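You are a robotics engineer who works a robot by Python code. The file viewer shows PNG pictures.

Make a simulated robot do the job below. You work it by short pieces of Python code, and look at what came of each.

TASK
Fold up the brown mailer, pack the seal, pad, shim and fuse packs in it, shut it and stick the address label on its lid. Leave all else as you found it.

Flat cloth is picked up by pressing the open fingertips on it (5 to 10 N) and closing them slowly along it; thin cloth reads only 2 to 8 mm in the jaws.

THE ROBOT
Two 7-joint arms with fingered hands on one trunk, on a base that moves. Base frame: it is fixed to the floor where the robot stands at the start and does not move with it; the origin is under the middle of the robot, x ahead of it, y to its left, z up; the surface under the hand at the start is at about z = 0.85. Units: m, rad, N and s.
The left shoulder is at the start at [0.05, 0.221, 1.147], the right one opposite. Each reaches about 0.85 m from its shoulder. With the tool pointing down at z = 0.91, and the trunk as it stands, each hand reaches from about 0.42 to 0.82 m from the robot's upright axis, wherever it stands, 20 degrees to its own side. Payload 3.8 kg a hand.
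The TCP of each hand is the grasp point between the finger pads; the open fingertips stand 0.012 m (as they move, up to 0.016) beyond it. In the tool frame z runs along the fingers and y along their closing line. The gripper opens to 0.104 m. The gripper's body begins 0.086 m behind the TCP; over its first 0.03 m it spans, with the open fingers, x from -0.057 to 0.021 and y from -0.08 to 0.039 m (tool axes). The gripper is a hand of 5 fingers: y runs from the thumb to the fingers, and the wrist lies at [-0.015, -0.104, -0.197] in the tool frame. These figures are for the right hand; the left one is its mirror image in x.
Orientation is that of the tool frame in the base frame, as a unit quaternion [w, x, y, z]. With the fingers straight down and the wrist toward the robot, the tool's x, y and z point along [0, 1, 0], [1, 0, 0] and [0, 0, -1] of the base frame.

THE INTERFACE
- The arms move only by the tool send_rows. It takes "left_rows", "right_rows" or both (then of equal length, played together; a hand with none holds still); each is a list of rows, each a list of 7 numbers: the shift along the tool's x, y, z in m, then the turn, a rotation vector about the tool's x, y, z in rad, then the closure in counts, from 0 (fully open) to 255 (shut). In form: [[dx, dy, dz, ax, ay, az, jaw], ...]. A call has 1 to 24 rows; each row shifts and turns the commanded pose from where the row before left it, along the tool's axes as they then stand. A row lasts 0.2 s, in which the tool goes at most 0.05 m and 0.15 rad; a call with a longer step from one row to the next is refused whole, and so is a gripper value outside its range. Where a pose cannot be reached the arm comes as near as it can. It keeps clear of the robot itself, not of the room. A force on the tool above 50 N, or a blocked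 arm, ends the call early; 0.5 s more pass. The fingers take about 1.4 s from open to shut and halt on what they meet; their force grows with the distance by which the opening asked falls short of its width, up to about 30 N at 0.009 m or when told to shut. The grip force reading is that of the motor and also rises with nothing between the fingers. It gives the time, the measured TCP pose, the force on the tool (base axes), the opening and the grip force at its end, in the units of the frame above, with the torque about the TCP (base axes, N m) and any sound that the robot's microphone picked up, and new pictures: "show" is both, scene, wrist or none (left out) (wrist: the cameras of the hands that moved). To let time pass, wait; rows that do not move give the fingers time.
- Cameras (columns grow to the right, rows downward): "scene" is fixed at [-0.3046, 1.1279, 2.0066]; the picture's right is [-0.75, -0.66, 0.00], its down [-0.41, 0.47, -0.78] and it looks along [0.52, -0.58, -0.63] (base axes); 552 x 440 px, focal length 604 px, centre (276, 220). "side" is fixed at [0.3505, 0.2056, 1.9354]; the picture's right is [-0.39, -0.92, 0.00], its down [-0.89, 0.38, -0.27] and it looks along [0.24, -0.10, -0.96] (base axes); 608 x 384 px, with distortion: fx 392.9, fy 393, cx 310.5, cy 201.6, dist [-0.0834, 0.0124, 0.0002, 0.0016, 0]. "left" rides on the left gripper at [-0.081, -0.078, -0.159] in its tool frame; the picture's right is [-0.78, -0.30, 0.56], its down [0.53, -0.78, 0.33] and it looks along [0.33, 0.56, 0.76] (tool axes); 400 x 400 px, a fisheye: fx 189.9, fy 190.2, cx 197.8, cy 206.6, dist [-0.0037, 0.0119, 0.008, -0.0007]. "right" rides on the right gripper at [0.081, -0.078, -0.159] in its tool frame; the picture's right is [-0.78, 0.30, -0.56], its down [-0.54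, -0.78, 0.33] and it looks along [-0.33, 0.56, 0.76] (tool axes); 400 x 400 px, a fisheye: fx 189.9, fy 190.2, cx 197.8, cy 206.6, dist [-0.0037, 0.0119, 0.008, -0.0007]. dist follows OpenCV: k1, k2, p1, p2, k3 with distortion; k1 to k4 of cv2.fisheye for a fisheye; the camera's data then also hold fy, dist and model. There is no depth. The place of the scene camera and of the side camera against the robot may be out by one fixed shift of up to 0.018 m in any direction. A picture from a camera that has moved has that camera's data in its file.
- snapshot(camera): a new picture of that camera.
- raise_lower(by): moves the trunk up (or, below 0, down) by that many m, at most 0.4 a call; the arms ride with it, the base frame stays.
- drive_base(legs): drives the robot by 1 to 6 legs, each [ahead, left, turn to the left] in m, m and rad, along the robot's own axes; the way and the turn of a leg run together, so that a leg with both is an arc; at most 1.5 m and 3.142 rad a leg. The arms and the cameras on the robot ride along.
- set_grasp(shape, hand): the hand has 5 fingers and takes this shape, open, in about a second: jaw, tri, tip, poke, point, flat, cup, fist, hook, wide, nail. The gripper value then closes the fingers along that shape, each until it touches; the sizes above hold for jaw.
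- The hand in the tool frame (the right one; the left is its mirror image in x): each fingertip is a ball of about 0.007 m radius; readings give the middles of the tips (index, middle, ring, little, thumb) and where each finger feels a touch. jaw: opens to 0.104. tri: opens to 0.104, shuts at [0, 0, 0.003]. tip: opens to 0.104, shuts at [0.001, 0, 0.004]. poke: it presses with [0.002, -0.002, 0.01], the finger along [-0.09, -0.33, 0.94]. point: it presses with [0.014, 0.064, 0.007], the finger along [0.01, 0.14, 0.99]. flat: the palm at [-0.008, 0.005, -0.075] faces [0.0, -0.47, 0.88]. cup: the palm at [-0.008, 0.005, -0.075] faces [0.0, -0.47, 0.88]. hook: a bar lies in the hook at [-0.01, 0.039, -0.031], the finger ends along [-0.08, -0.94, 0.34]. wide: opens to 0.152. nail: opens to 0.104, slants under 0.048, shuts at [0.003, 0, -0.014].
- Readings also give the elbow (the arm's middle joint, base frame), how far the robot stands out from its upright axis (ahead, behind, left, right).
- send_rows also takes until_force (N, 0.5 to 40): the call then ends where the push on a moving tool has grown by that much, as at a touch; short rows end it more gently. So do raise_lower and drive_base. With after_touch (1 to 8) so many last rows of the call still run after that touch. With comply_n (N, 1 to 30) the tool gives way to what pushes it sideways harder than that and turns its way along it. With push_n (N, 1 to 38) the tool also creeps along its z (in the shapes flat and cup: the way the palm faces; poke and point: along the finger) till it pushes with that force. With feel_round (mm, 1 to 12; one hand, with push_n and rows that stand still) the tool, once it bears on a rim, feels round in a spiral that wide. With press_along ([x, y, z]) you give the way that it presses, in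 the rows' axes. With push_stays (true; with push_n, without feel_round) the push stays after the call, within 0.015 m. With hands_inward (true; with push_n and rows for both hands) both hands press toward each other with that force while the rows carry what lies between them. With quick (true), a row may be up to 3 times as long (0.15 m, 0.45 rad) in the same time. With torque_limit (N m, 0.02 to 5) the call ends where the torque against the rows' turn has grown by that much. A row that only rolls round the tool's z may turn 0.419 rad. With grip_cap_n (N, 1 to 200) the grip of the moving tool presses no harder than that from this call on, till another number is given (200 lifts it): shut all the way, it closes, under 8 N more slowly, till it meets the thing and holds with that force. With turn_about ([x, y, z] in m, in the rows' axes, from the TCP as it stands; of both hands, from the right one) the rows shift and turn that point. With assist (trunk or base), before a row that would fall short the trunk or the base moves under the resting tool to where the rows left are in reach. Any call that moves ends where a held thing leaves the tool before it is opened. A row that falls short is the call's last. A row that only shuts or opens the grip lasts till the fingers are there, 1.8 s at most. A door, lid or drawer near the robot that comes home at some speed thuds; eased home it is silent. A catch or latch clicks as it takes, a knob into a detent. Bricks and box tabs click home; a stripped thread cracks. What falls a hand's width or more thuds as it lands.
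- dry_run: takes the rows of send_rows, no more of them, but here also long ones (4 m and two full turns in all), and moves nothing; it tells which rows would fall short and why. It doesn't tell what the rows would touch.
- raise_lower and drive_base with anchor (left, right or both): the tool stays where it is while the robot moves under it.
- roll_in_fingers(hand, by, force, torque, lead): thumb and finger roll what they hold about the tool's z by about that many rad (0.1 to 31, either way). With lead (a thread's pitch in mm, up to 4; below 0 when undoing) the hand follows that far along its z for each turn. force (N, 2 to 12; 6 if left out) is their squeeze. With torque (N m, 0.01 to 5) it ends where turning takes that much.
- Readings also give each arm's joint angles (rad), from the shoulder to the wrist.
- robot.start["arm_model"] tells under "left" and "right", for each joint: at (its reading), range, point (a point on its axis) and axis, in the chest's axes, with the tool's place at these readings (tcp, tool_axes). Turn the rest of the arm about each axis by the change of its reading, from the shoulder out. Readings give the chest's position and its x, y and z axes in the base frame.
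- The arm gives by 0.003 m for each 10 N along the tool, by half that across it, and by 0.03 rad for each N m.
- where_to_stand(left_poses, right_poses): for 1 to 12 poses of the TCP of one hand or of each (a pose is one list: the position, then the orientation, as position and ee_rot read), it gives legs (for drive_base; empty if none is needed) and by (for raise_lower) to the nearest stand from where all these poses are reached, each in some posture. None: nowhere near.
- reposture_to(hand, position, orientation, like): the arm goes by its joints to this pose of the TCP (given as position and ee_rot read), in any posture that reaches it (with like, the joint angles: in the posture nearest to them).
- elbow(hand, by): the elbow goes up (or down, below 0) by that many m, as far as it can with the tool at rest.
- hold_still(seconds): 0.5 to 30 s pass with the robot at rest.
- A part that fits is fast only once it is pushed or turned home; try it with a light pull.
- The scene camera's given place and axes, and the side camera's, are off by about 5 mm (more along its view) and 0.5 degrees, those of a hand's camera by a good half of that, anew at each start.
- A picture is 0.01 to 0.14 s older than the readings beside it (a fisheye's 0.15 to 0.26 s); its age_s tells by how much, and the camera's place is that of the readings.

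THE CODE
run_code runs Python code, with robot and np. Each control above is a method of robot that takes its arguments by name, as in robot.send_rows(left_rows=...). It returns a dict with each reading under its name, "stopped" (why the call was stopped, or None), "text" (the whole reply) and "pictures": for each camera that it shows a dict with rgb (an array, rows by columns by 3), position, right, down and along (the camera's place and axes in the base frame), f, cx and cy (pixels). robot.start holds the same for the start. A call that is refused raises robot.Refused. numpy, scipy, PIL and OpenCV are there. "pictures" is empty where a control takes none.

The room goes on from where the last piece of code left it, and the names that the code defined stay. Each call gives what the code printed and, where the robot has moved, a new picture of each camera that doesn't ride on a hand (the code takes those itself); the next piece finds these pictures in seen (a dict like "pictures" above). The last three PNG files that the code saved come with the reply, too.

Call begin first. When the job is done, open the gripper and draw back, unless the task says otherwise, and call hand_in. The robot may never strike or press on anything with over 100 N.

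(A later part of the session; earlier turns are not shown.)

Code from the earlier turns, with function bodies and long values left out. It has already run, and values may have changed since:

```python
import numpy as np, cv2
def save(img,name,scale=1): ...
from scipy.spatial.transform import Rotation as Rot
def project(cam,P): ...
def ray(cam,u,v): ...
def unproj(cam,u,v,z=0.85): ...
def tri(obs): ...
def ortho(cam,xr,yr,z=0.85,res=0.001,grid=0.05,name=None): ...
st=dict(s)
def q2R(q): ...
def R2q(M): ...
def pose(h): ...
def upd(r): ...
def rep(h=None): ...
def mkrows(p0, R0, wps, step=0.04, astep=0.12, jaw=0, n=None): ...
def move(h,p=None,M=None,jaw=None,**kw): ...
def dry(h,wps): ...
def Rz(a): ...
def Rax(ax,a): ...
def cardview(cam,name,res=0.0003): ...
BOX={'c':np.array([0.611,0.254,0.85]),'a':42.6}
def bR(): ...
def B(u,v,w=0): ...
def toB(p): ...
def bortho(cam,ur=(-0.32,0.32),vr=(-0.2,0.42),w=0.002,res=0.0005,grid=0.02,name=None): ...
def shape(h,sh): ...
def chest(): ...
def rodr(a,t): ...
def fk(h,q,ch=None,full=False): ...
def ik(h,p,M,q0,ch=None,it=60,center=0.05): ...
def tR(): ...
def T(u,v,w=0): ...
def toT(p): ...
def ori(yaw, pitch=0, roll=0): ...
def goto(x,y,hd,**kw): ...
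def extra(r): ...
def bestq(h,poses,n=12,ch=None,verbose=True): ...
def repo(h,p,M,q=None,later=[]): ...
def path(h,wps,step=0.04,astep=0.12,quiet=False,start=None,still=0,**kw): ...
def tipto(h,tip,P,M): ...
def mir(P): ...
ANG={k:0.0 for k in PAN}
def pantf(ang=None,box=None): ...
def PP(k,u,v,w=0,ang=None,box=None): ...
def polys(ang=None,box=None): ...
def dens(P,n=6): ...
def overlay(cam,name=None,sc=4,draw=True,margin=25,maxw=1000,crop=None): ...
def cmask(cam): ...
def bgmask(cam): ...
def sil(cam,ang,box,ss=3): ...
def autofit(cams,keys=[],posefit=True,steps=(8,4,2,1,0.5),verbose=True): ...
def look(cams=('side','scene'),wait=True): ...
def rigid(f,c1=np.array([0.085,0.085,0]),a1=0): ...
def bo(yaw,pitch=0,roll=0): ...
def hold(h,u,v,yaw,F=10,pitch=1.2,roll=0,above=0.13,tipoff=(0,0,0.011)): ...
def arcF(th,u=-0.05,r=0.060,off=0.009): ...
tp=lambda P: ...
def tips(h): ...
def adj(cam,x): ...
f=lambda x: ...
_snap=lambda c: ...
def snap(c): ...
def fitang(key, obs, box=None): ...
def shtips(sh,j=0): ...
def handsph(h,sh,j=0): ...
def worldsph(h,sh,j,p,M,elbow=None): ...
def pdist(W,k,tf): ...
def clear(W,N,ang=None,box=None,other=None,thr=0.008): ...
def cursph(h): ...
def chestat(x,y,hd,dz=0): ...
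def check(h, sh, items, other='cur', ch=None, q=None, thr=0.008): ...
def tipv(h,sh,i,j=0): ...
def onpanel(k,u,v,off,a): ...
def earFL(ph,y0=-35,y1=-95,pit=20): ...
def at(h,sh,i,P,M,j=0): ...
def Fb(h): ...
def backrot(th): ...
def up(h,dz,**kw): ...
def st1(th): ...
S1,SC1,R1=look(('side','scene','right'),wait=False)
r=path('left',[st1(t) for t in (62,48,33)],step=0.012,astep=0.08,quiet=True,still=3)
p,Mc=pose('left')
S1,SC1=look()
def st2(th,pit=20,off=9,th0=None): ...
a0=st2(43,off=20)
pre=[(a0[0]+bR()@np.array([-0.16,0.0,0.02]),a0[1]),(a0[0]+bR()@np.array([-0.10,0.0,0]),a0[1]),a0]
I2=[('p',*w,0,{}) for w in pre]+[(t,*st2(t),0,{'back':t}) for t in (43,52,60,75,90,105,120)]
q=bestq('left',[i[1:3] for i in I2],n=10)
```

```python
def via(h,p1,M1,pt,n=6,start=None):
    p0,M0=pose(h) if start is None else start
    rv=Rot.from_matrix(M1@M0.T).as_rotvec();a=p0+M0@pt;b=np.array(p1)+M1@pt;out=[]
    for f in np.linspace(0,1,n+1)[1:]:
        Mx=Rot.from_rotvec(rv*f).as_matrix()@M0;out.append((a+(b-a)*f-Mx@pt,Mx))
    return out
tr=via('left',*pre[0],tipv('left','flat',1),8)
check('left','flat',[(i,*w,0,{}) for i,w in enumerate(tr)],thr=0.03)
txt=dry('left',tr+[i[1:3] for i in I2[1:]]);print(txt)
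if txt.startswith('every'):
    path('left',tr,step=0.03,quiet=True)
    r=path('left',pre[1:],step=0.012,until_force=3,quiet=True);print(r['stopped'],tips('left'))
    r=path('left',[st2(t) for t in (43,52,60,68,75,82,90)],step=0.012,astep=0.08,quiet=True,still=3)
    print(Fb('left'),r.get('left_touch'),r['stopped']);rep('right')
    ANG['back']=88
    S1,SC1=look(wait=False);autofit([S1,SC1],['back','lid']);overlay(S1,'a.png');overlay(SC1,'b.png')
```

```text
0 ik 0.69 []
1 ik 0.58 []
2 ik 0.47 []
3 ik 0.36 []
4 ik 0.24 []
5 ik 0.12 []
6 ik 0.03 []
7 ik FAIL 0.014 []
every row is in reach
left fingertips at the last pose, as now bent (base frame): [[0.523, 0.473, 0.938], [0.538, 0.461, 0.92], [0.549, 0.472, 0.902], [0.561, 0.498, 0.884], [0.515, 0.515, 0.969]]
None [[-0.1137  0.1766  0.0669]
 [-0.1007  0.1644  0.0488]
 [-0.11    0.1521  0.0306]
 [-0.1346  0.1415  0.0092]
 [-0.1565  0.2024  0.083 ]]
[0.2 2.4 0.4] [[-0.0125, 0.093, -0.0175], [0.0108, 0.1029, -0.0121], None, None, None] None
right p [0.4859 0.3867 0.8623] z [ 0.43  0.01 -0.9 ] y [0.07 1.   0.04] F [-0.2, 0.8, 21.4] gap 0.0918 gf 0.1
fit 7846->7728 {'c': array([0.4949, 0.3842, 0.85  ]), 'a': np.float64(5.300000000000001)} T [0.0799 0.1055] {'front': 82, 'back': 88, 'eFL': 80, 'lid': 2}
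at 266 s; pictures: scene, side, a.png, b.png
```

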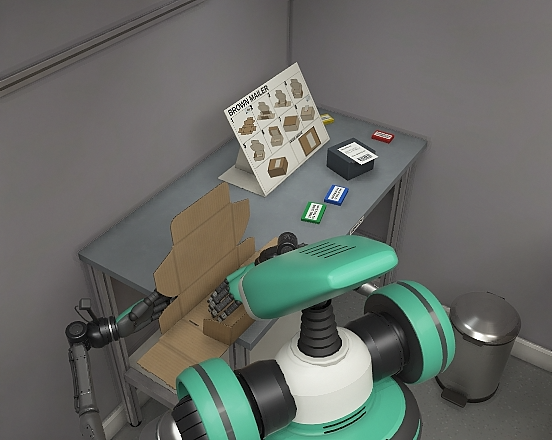

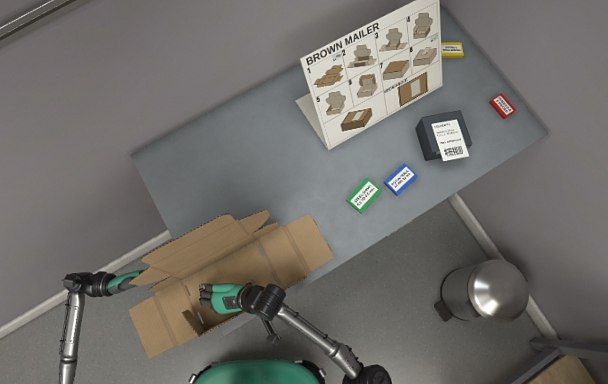

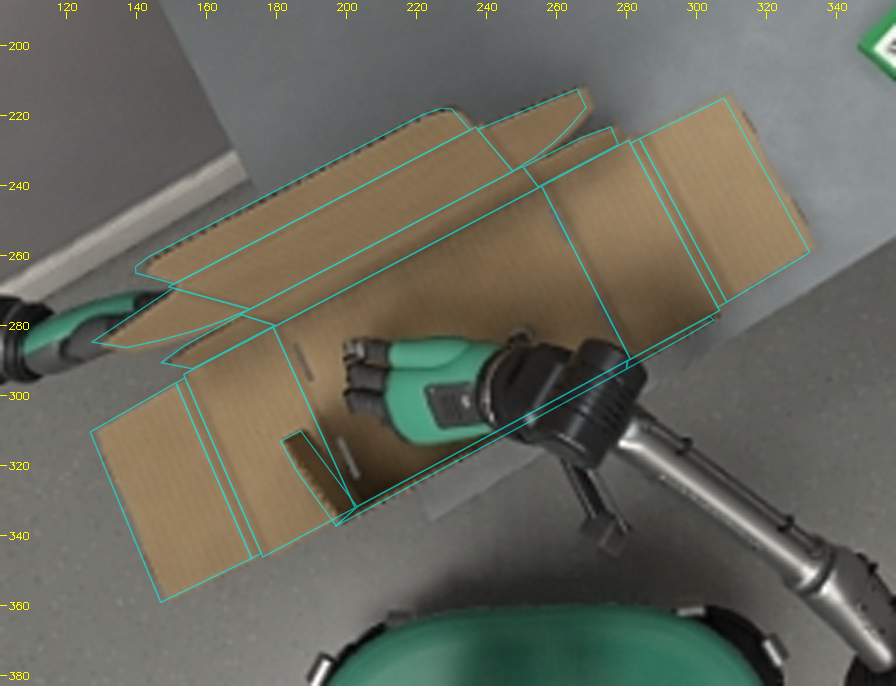

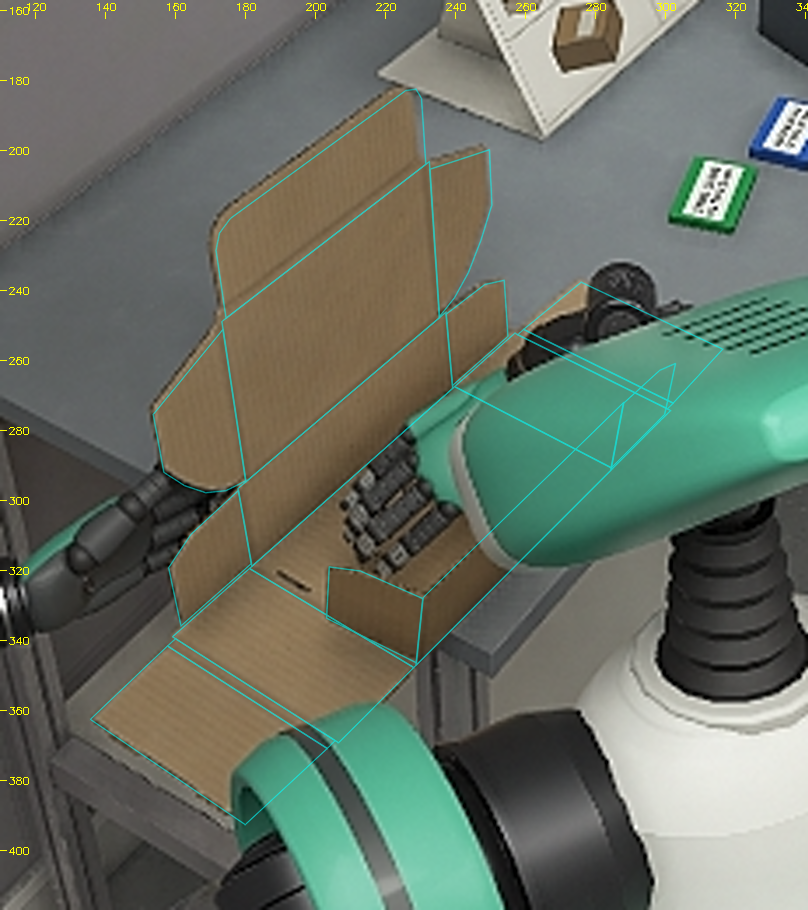

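```python
r=path('left',[st2(t) for t in (98,106,114,122)],step=0.012,astep=0.08,quiet=True,still=3)
print(Fb('left'),r.get('left_touch'),r['stopped']);rep('right')
S2,SC2=look(wait=False)
r=path('left',[st2(t) for t in (110,98,86,76)],step=0.012,astep=0.08,quiet=True,still=3);print(Fb('left'))
ANG['back']=120;ANG['lid']=2;autofit([S2,SC2],['back','lid']);overlay(S2,'a.png')
ANG['back']=88;ANG['lid']=0
upd(robot.hold_still(seconds=3))
S1,SC1=look();autofit([S1,SC1],['back','lid']);overlay(S1,'b.png');overlay(SC1,'c.png')
```

```text
[-0.1  3.2  0.8] [None, [0.0102, 0.1047, -0.0141], None, None, None] None
right p [0.4859 0.3867 0.8623] z [ 0.43  0.01 -0.9 ] y [0.07 1.   0.04] F [-1.1, 0.0, 21.1] gap 0.0919 gf 0.1
[-0.3  0.1 -0.4]
fit 7335->7047 {'c': array([0.4944, 0.3822, 0.85  ]), 'a': np.float64(5.700000000000001)} T [0.0818 0.1047] {'front': 82, 'back': 120, 'eFL': 80, 'lid': 4}
fit 7615->7441 {'c': array([0.4964, 0.3822, 0.85  ]), 'a': np.float64(5.700000000000001)} T [0.0821 0.1066] {'front': 82, 'back': 88, 'eFL': 80}
at 283 s; pictures: scene, side, a.png, b.png, c.png
```

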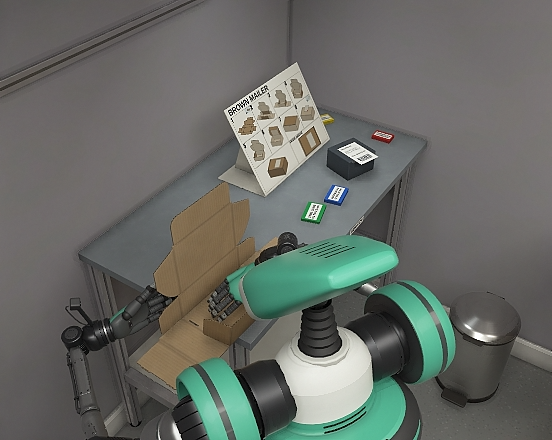

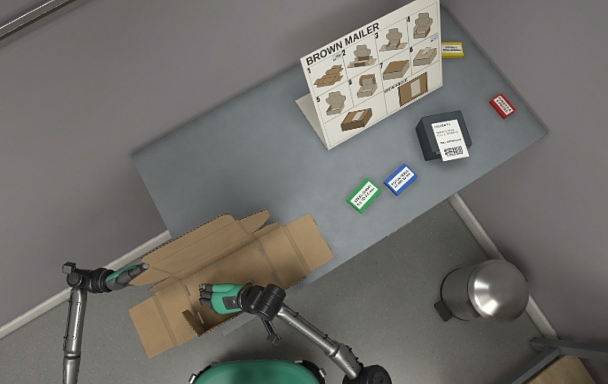

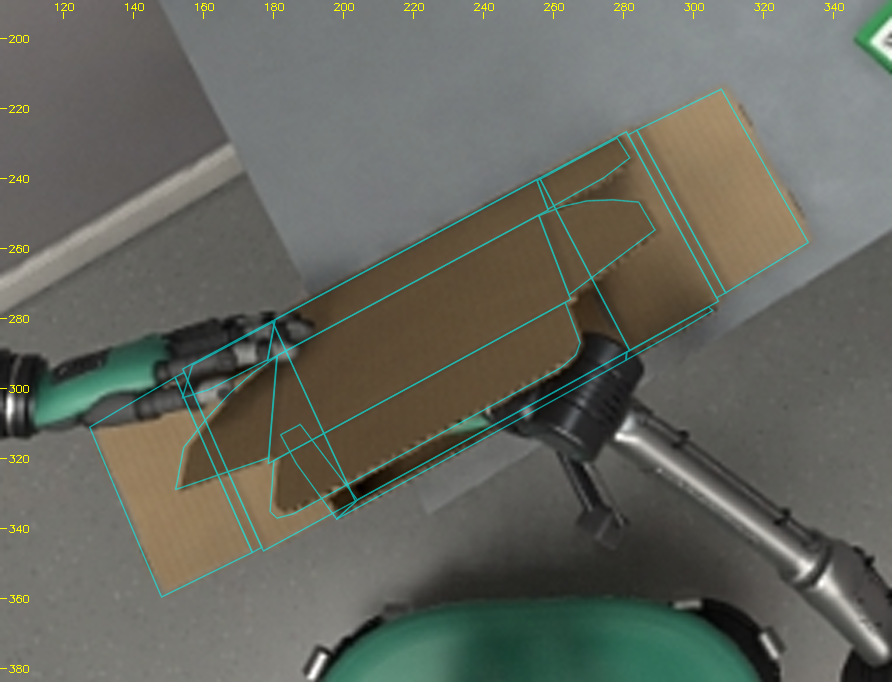

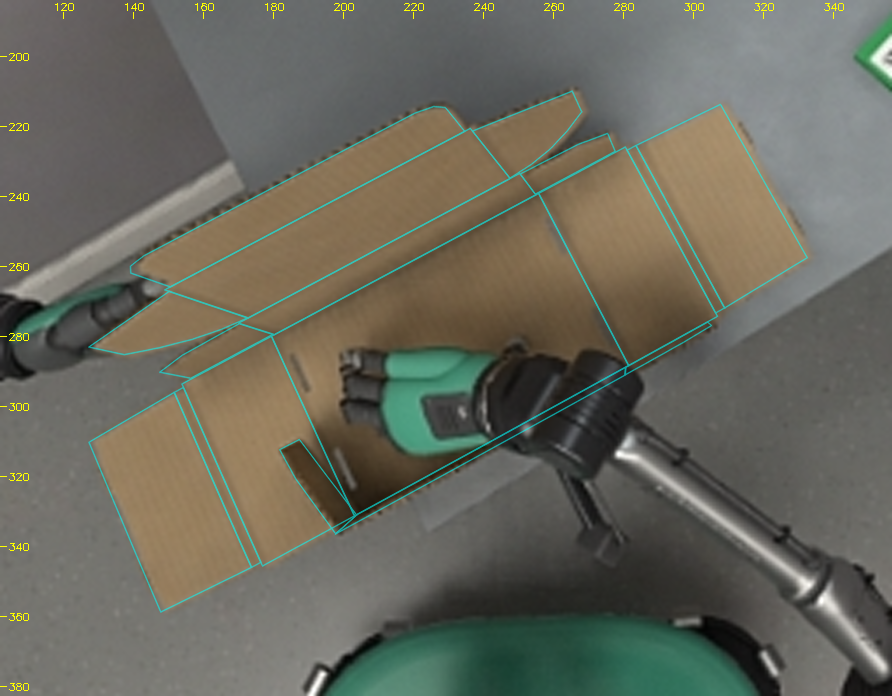

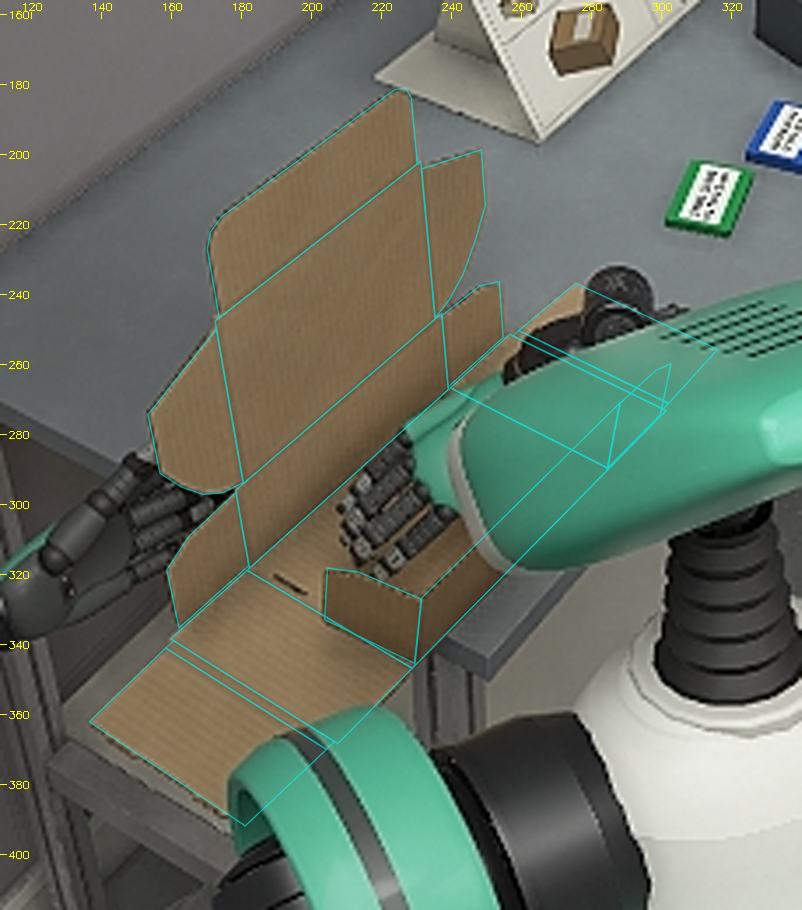

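```python
def settle(h,sh,p,M,k,a,j=0,want=0.0):
    # shift the hand along the panel's normal until it just touches
    ang=dict(ANG);ang.update(a);tf=pantf(ang);n=-tf[k][0][:,2];p=p+0.03*n
    for i in range(60):
        d=pdist(worldsph(h,sh,j,p,M)[0],k,tf).min()-want
        if abs(d)<1e-4 or (i>0 and d<0):break
        p=p-n*min(d,0.004)
    return p,M
def earBL(ph):
    f=max(ph,0)/120;M=bo(-98+28*f,20)
    i0=at('left','flat',0,onpanel('eBL',-116-50-14*np.clip((ph-45)/45,0,1),77+30,9,{'eBL':ph}),M)
    return settle('left','flat',*i0,'eBL',{'eBL':ph}) if ph>=0 else i0
p,Mc=pose('left')
w1=(p+bR()@np.array([-0.15,0.0,0.02]),Mc);a0=earBL(-18)
tr=[w1]+via('left',a0[0]+bR()@np.array([-0.08,0,0.01]),a0[1],tipv('left','flat',1),4,start=w1)
I=[('t',*w,0,{}) for w in tr]+[(t,*earBL(t),0,{'eBL':max(t,0)}) for t in (-18,0,15,30,45,60,75,90,105,120)]
check('left','flat',I,thr=0.012)
print(dry('left',[i[1:3] for i in I]))
for t in (0,30,60,90,120):
    p,M=earBL(t);print(t,[toB(p+M@tipv('left','flat',i))[:2].round(3).tolist() for i in range(4)])
```

```text
t ik 0.14 []
t ik 0.15 []
t ik 0.26 []
t ik 0.43 []
t ik 0.62 []
-18 ik 0.72 ['eBL-tip4 11']
0 ik 0.74 ['eBL-tip0 0']
15 ik 0.66 ['eBL-tip0 0']
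30 ik 0.55 ['eBL-tip0 0']
45 ik 0.44 ['eBL-tip0 0']
60 ik 0.33 ['eBL-tip0 0']
75 ik 0.24 ['eBL-tip1 0']
90 ik 0.16 ['eBL-tip1 0']
105 ik 0.11 ['eFL-f0 10', 'eBL-tip1 0']
120 ik 0.07 ['eFL-tip4 2', 'eBL-tip1 0']
every row is in reach
left fingertips at the last pose, as now bent (base frame): [[0.496, 0.486, 0.889], [0.52, 0.486, 0.883], [0.537, 0.503, 0.889], [0.546, 0.535, 0.893], [0.451, 0.514, 0.897]]
0 [[-0.166, 0.087], [-0.151, 0.105], [-0.158, 0.129], [-0.179, 0.155]]
30 [[-0.164, 0.06], [-0.151, 0.081], [-0.161, 0.103], [-0.185, 0.126]]
60 [[-0.151, 0.035], [-0.14, 0.057], [-0.153, 0.078], [-0.18, 0.098]]
90 [[-0.132, 0.014], [-0.124, 0.037], [-0.14, 0.056], [-0.169, 0.073]]
120 [[-0.105, 0.011], [-0.1, 0.034], [-0.118, 0.051], [-0.148, 0.064]]
at 285 s; pictures: scene, side
```

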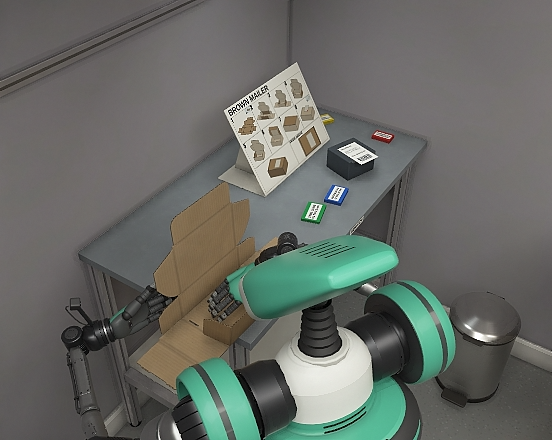

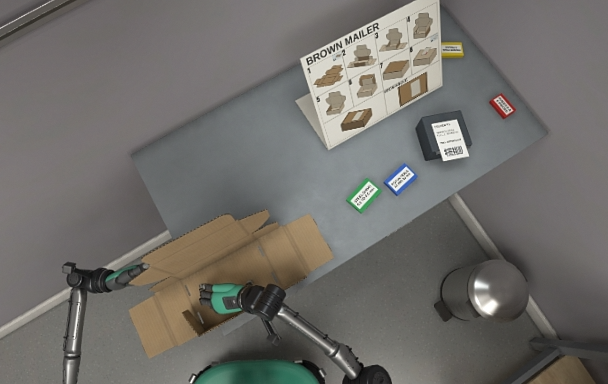

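```python
path('left',tr,step=0.03,quiet=True)
r=path('left',[earBL(-18)],step=0.015,until_force=3,quiet=True);print(r['stopped'])
for phs in [(0,15,30,45,60),(75,90,105,120)]:
    r=path('left',[earBL(t) for t in phs],step=0.012,astep=0.08,quiet=True,still=3)
    print(phs[-1],Fb('left'),r.get('left_touch'),r['stopped'])
S2=snap('side')
p,Mc=pose('left')
path('left',[(p+bR()@np.array([-0.06,0,0.0]),Mc),(p+bR()@np.array([-0.09,0.02,0.03]),Mc)],step=0.015,quiet=True)
ANG['eBL']=118;overlay(S2,'a.png')
ANG['eBL']=85
S1,SC1=look();autofit([S1,SC1],['back']);overlay(S1,'b.png',draw=False,sc=7,crop=(140,250,250,360));overlay(SC1,'c.png')
```

```text
None
60 [-0.5  0.3  0.1] [[-0.0164, 0.1047, -0.0235], None, None, None, None] None
120 [-1.  -0.2 -0.5] [None, [0.0142, 0.1168, -0.0248], None, None, None] None
fit 10553->7649 {'c': array([0.4949, 0.3807, 0.85  ]), 'a': np.float64(5.700000000000001)} T [0.0834 0.1049] {'front': 82, 'back': 83, 'eFL': 80, 'eBL': 85}
at 308 s; pictures: scene, side, a.png, b.png, c.png
```

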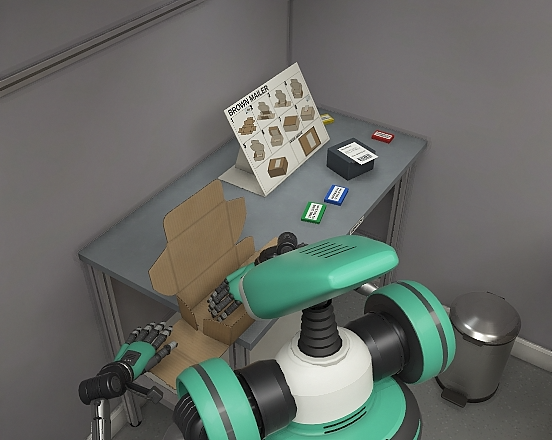

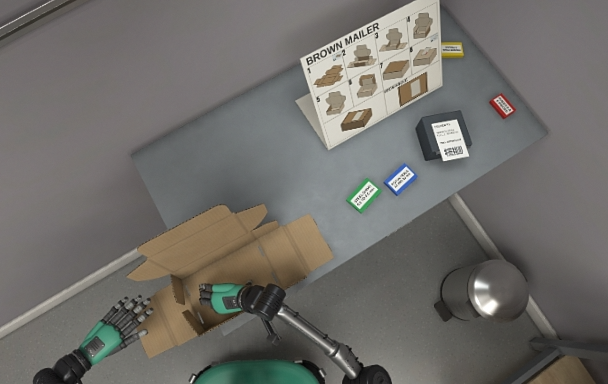

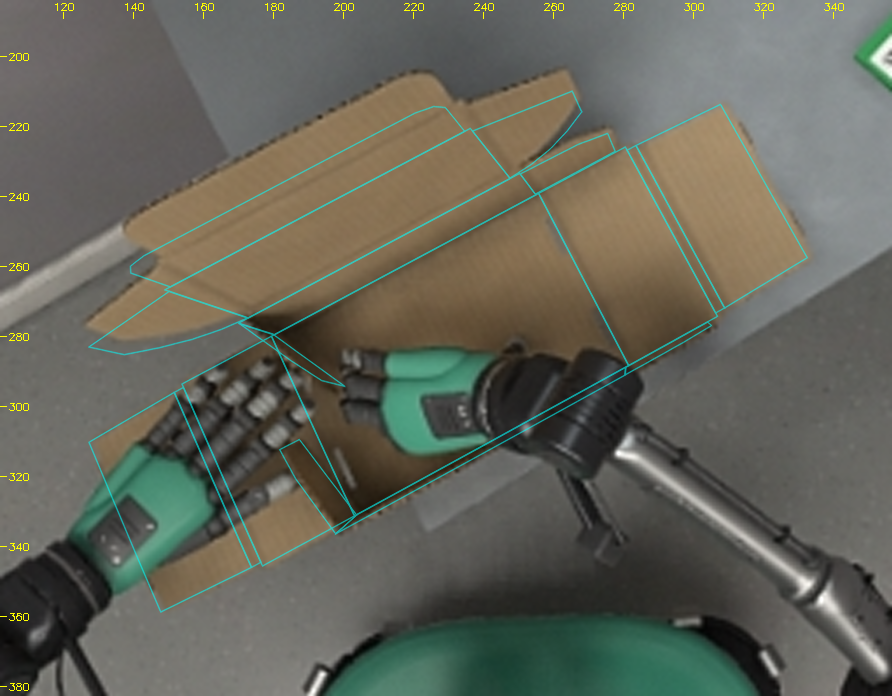

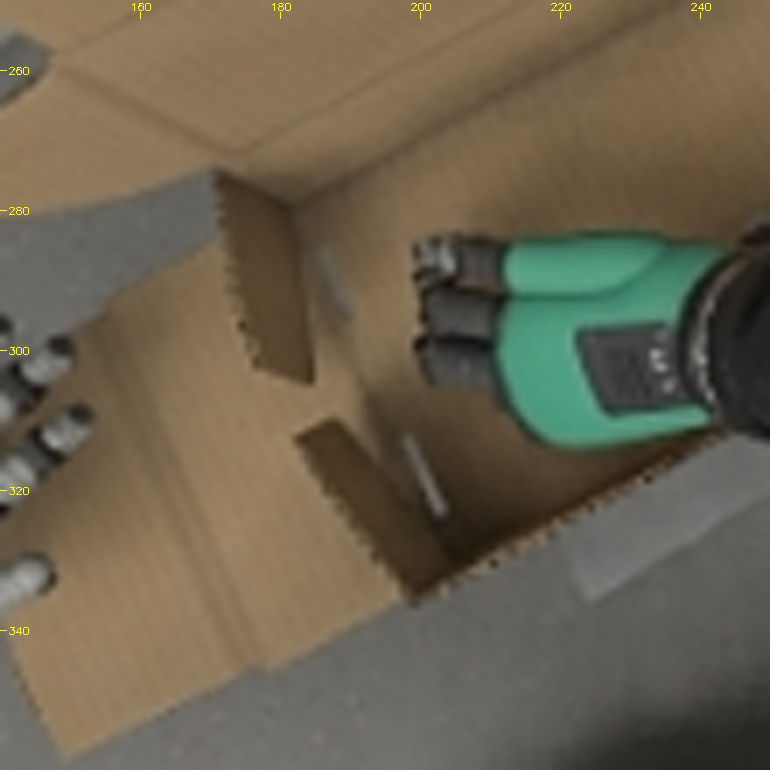

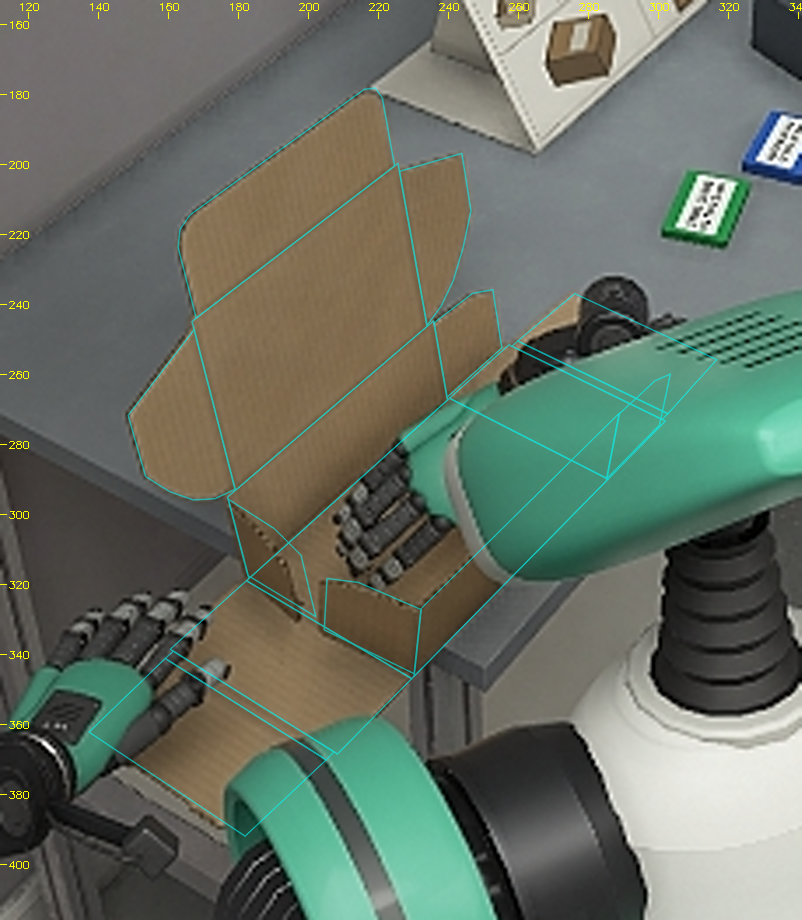

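```python
ANG['eBL']=73
p,Mc=pose('right')
path('right',[(p+[0,0,0.02],Mc)],step=0.01,quiet=True)
Mh=bo(82,1.5,-10);ph=B(0.062,-0.008,0.012)
check('right','jaw',[(0,ph+[0,0,0.015],Mh,45,{})],thr=0.02)
path('right',[(ph+[0,0,0.018],Mh,45)],step=0.015,quiet=True,still=3)
r=move('right',ph-[0,0,0.008],Mh,step=0.003,until_force=3,quiet=True)
r=upd(robot.send_rows(right_rows=[[0,0,0,0,0,0,45]]*7,push_n=24,push_stays=True,press_along=list(map(float,Mh.T@[0,0,-1]))));extra(r);rep('right');print(tips('right'),st['right_moment'])
def sideang(S,th,ps): return {'s'+S:th,'t'+S:ps/2,'i'+S:ps/2}
def sL1(th):
    M=bo(-80,45-15*max(th,0)/90)
    w=at('left','flat',1,onpanel('sL',-118.5-66,0,9,{'sL':th}),M)
    return w
def sL2(ps,r=55):
    M=bo(-80,30-30*min(ps,100)/100)
    return at('left','flat',1,onpanel('iL',-205-r,0,9,sideang('L',89,ps)),M)
a0=sL1(-14)
pre=[(a0[0]+bR()@np.array([-0.13,0,0.08]),bo(-80,35)),(a0[0]+bR()@np.array([-0.13,0,0.0]),a0[1])]
I=[('p',*w,0,{}) for w in pre]+[(t,*sL1(t),0,{'sL':max(t,0)}) for t in (-14,0,20,45,70,89)]+[(t,*sL2(t),0,sideang('L',89,t)) for t in (0,25,50,75,100)]
check('left','flat',I,thr=0.01)
print(dry('left',[i[1:3] for i in I]))
```

```text
0 ik 0.55 ['floor-tip4 13', 'sR-tip4 15', 'TABLE-tip4 15']
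  > right_touch: [[0.01, 0.0553, 0.0095], -, -, -, [0.003, -0.0587, 0.0096]]
  > right joints allow a turn about the tool's z of: [2.967, -2.094]
right p [0.4954 0.3199 0.8626] z [ 0.18  0.01 -0.98] y [0.03 1.   0.02] F [-1.7, -0.3, 22.9] gap 0.086 gf 0.1
[[ 0.009  -0.0036  0.0076]
 [ 0.0122  0.0119  0.0113]
 [ 0.014   0.029   0.018 ]
 [ 0.0158  0.0412  0.0365]
 [ 0.1123 -0.0106  0.0087]] [-0.46, 0.08, 0.01]
p ik 0.33 []
p ik 0.57 []
-14 ik 0.51 []
0 ik 0.46 ['sL-f1 0', 'tL-f1 0', 'iL-f2 -2']
20 ik 0.35 ['sL-tip1 1', 'tL-f1 4', 'iL-f1 7']
45 ik 0.23 ['sL-tip1 1', 'tL-tip1 7']
70 ik 0.14 ['sL-tip1 0', 'tL-tip1 7']
89 ik 0.10 ['eFL-tip0 1', 'eBL-tip2 -2', 'sL-tip1 0', 'tL-tip1 7']
0 ik FAIL 0.016 ['iL-tip1 0']
25 ik FAIL 0.015 ['iL-tip1 0']
50 ik 0.04 ['iL-tip1 0']
75 ik 0.09 ['iL-tip1 0']
100 ik 0.15 ['iL-tip0 -1']
every row is in reach
left fingertips at the last pose, as now bent (base frame): [[0.466, 0.442, 0.94], [0.49, 0.439, 0.935], [0.509, 0.452, 0.939], [0.525, 0.48, 0.951], [0.428, 0.472, 0.962]]
at 317 s; pictures: scene, side
```

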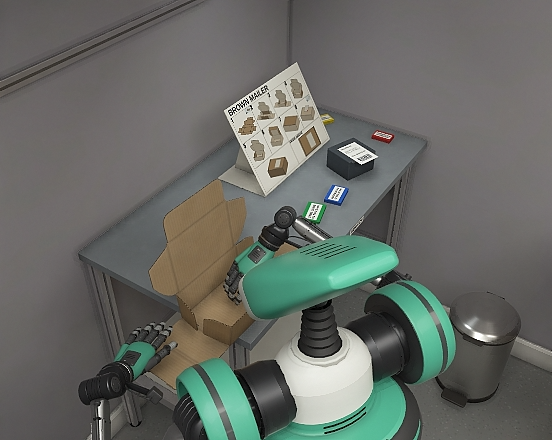

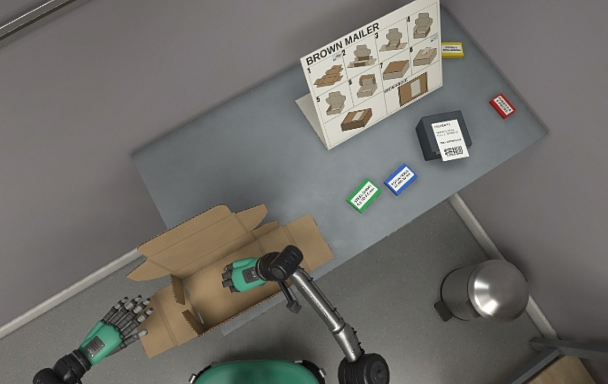

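```python
def touches(h,r):
    p,M=pose(h);t=r.get(h+'_touch') or []
    return [(i,(toB(p+M@np.array(x))*1000).round().tolist()) for i,x in enumerate(t) if x is not None]
M=bo(-78,20)
f=lambda u,v,w=0.035:at('left','flat',1,B(u,v,w),M)
I=[(0,*f(-0.16,0.034),0,{}),(1,*f(-0.088,0.032),0,{'eBL':130,'eFL':90})]
check('left','flat',I,thr=0.012)
path('left',[f(-0.16,0.034)],step=0.02,quiet=True)
r=path('left',[f(-0.088,0.032)],step=0.012,quiet=True,still=5);print(Fb('left'),touches('left',r))
S2=snap('side')
path('left',[f(-0.16,0.034)],step=0.015,quiet=True)
M=bo(-98,20)
path('left',[f(-0.16,-0.03)],step=0.015,quiet=True)
r=path('left',[f(-0.096,-0.030)],step=0.012,quiet=True,still=5);print(Fb('left'),touches('left',r))
S3=snap('side')
path('left',[f(-0.2,-0.03,0.05)],step=0.015,quiet=True)
S1,SC1=look()
cr=(150,255,230,345)
ANG['eBL']=128;a=overlay(S2,sc=6,crop=cr);ANG['eBL']=85;ANG['eFL']=120;b=overlay(S3,sc=6,crop=cr);ANG['eFL']=85;c=overlay(S1,sc=6,crop=cr)
save(np.hstack([a,b,c]),'a.png');overlay(SC1,'b.png')
```

```text
0 ik 0.16 []
1 ik 0.19 ['back-tip3 12', 'eFL-f0 7', 'eBL-tip2 0']
[-1.  -0.4 -0.1] [(1, [-80.0, 38.0, 38.0])]
[-0.7  0.2 -0.4] [(1, [-88.0, -34.0, 38.0])]
at 329 s; pictures: scene, side, a.png, b.png
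```

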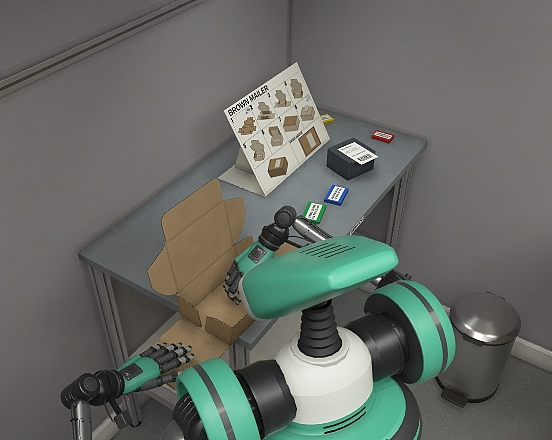

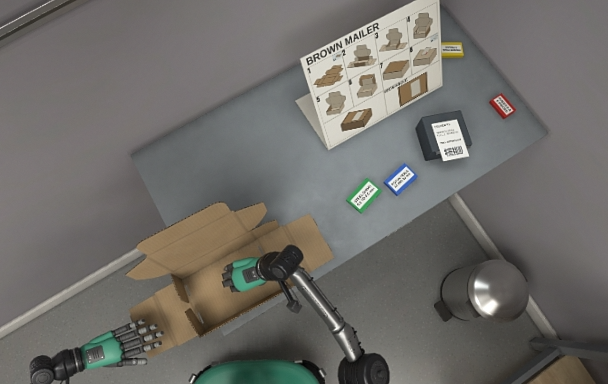

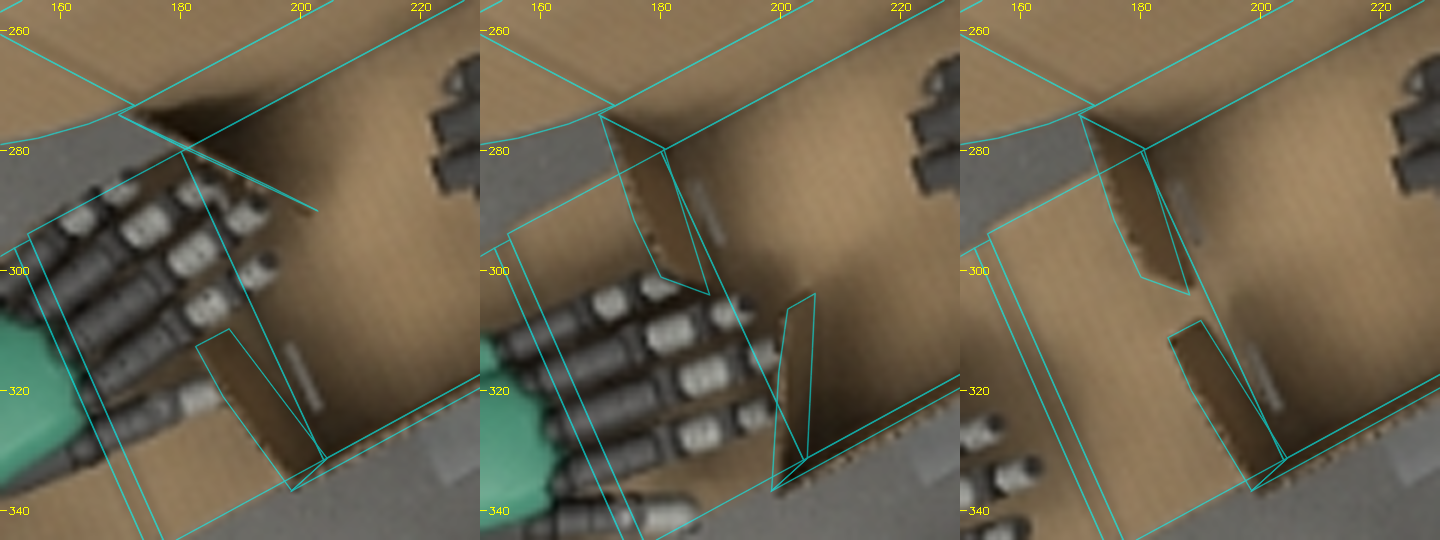

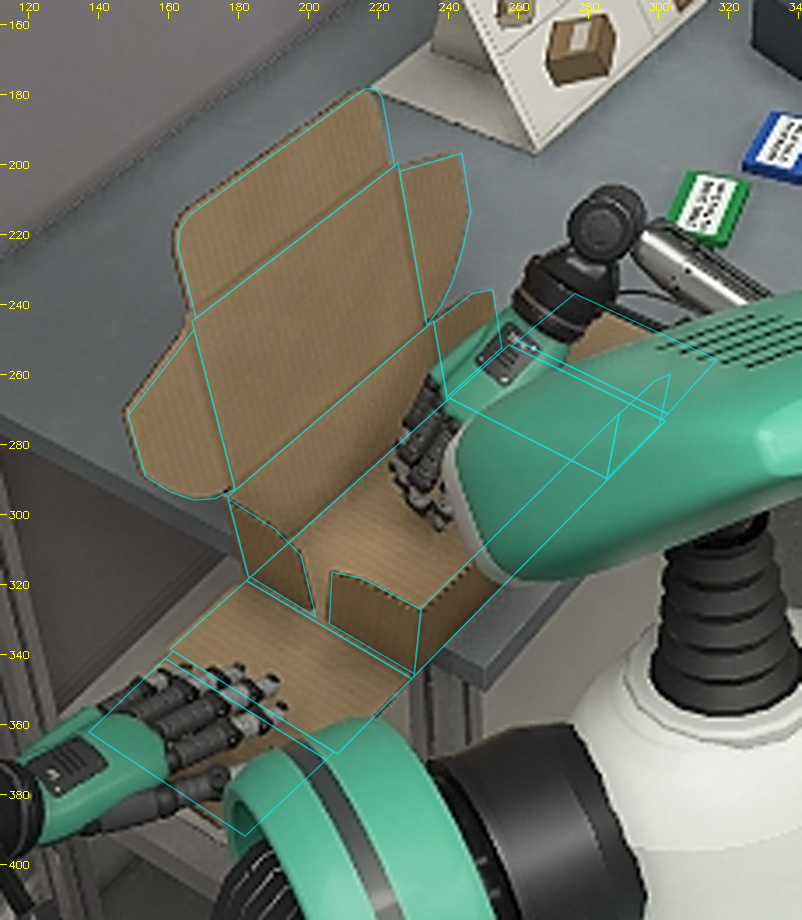

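```python
ANG['eBL']=85;ANG['eFL']=85
p,Mc=pose('left')
path('left',[(p+bR()@np.array([-0.12,0.02,0.01]),Mc)]+pre,step=0.025,quiet=True)
r=path('left',[sL1(-14)],step=0.015,until_force=3,quiet=True);print(r['stopped'],tips('left'))
for ths in [(0,10,20,32,45),(57,70,80,88)]:
    r=path('left',[sL1(t) for t in ths],step=0.012,astep=0.08,quiet=True,still=3)
    print(ths[-1],Fb('left'),touches('left',r),r['stopped'])
ANG.update(sideang('L',88,0))
S1,SC1,L1,R1=look(('side','scene','left','right'),wait=False);overlay(S1,'a.png');overlay(SC1,'b.png');overlay(R1,'c.png')
```

```text
None [[-0.1865 -0.0209 -0.0284]
 [-0.1801  0.0034 -0.0244]
 [-0.1922  0.0226 -0.0275]
 [-0.2203  0.0418 -0.0341]
 [-0.2247 -0.0561 -0.0405]]
45 [-1.  -0.2 -2.1] [(1, [-164.0, -3.0, 45.0])] None
88 [-1.3  0.  -0.3] [(1, [-122.0, -2.0, 76.0])] None
at 344 s; pictures: scene, side, a.png, b.png, c.png
```

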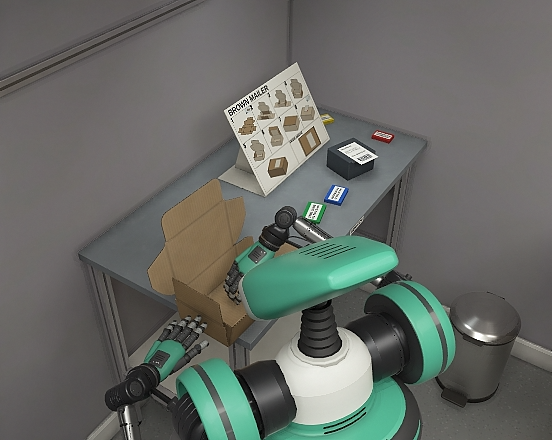

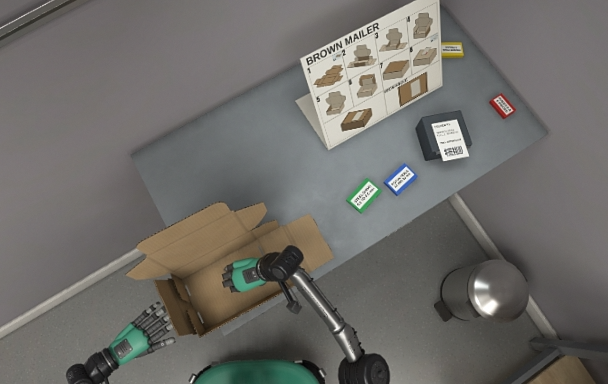

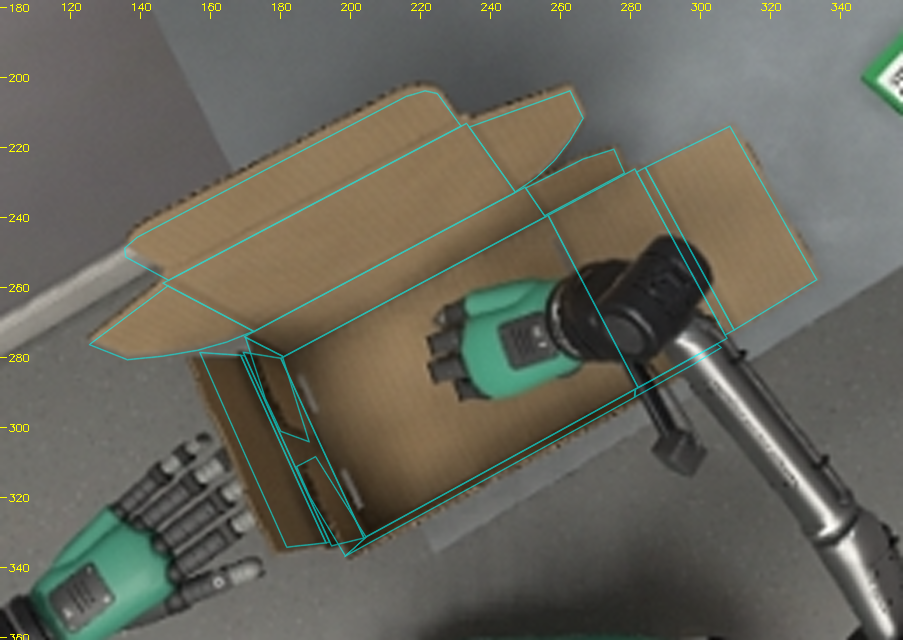

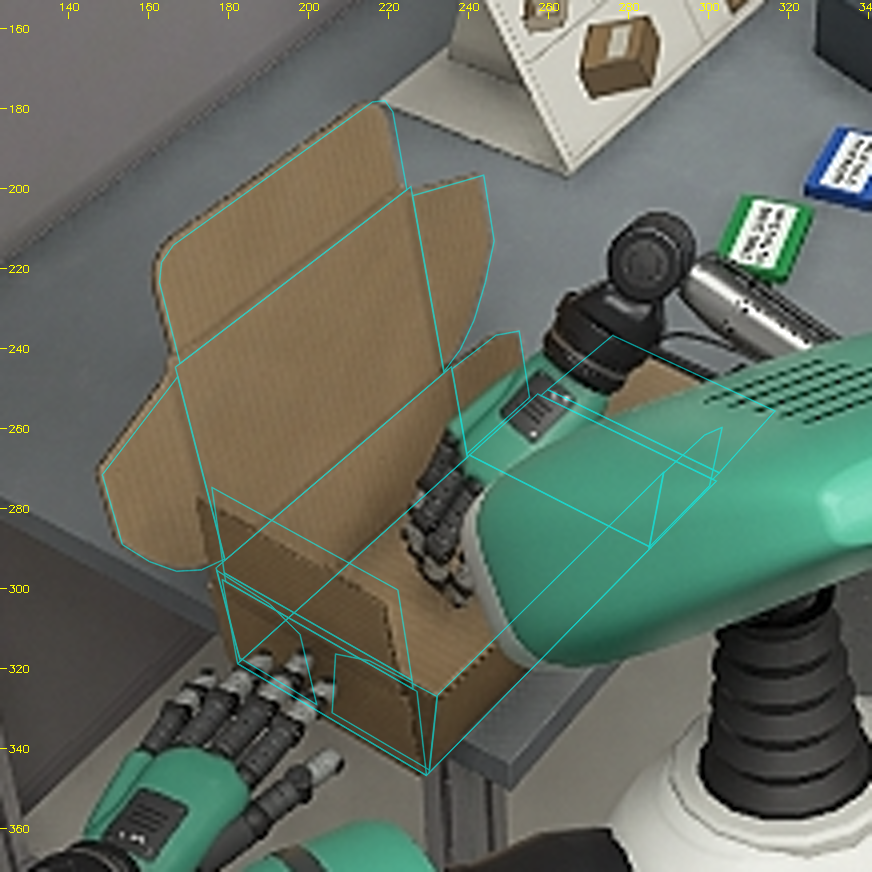

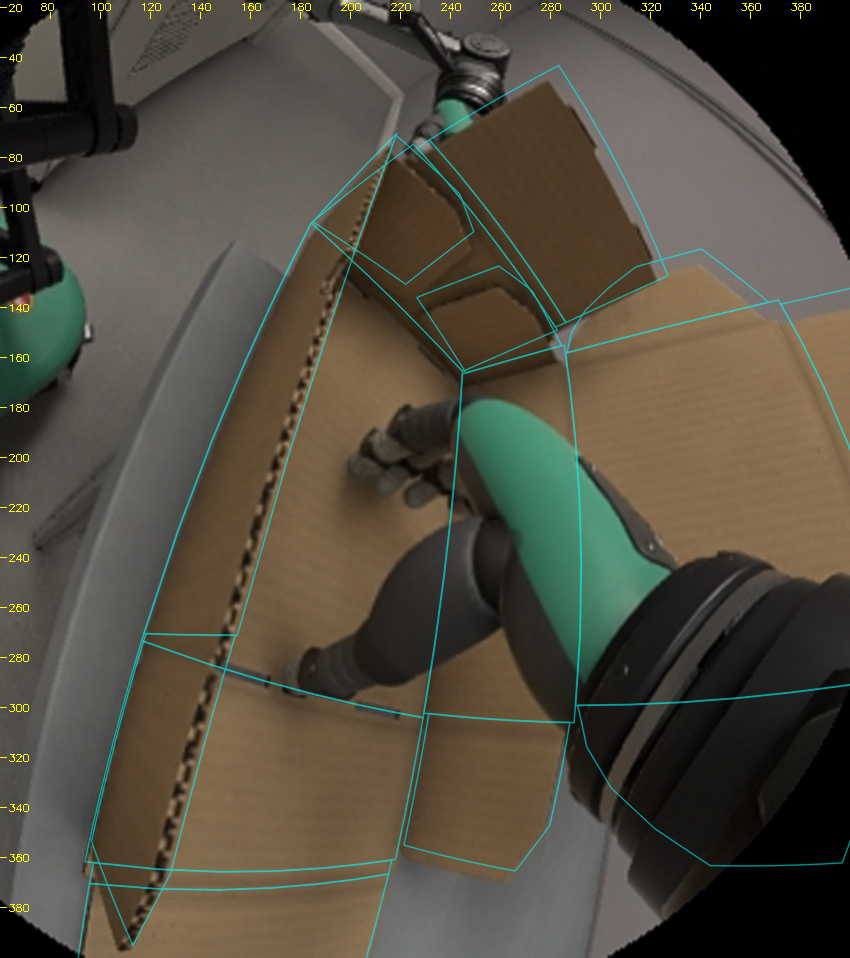

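```python
for pss in [(0,12,25,38,50),(62,75,88)]:
    r=path('left',[sL2(t) for t in pss],step=0.012,astep=0.08,quiet=True,still=3)
    print(pss[-1],Fb('left'),touches('left',r),r['stopped'])
    ANG.update(sideang('L',89,pss[-1]))
    R1=snap('right');save(R1['rgb'][20:220,150:350],'r%d.png'%pss[-1],4)
S1,SC1=look(wait=False);overlay(SC1,'b.png')
```

```text
50 [-1.7  0.2  1.3] [(1, [-72.0, -1.0, 130.0])] None
88 [-0.7 -0.5  1.8] [(1, [-58.0, 1.0, 95.0])] None
at 349 s; pictures: scene, side, r50.png, r88.png, b.png
```

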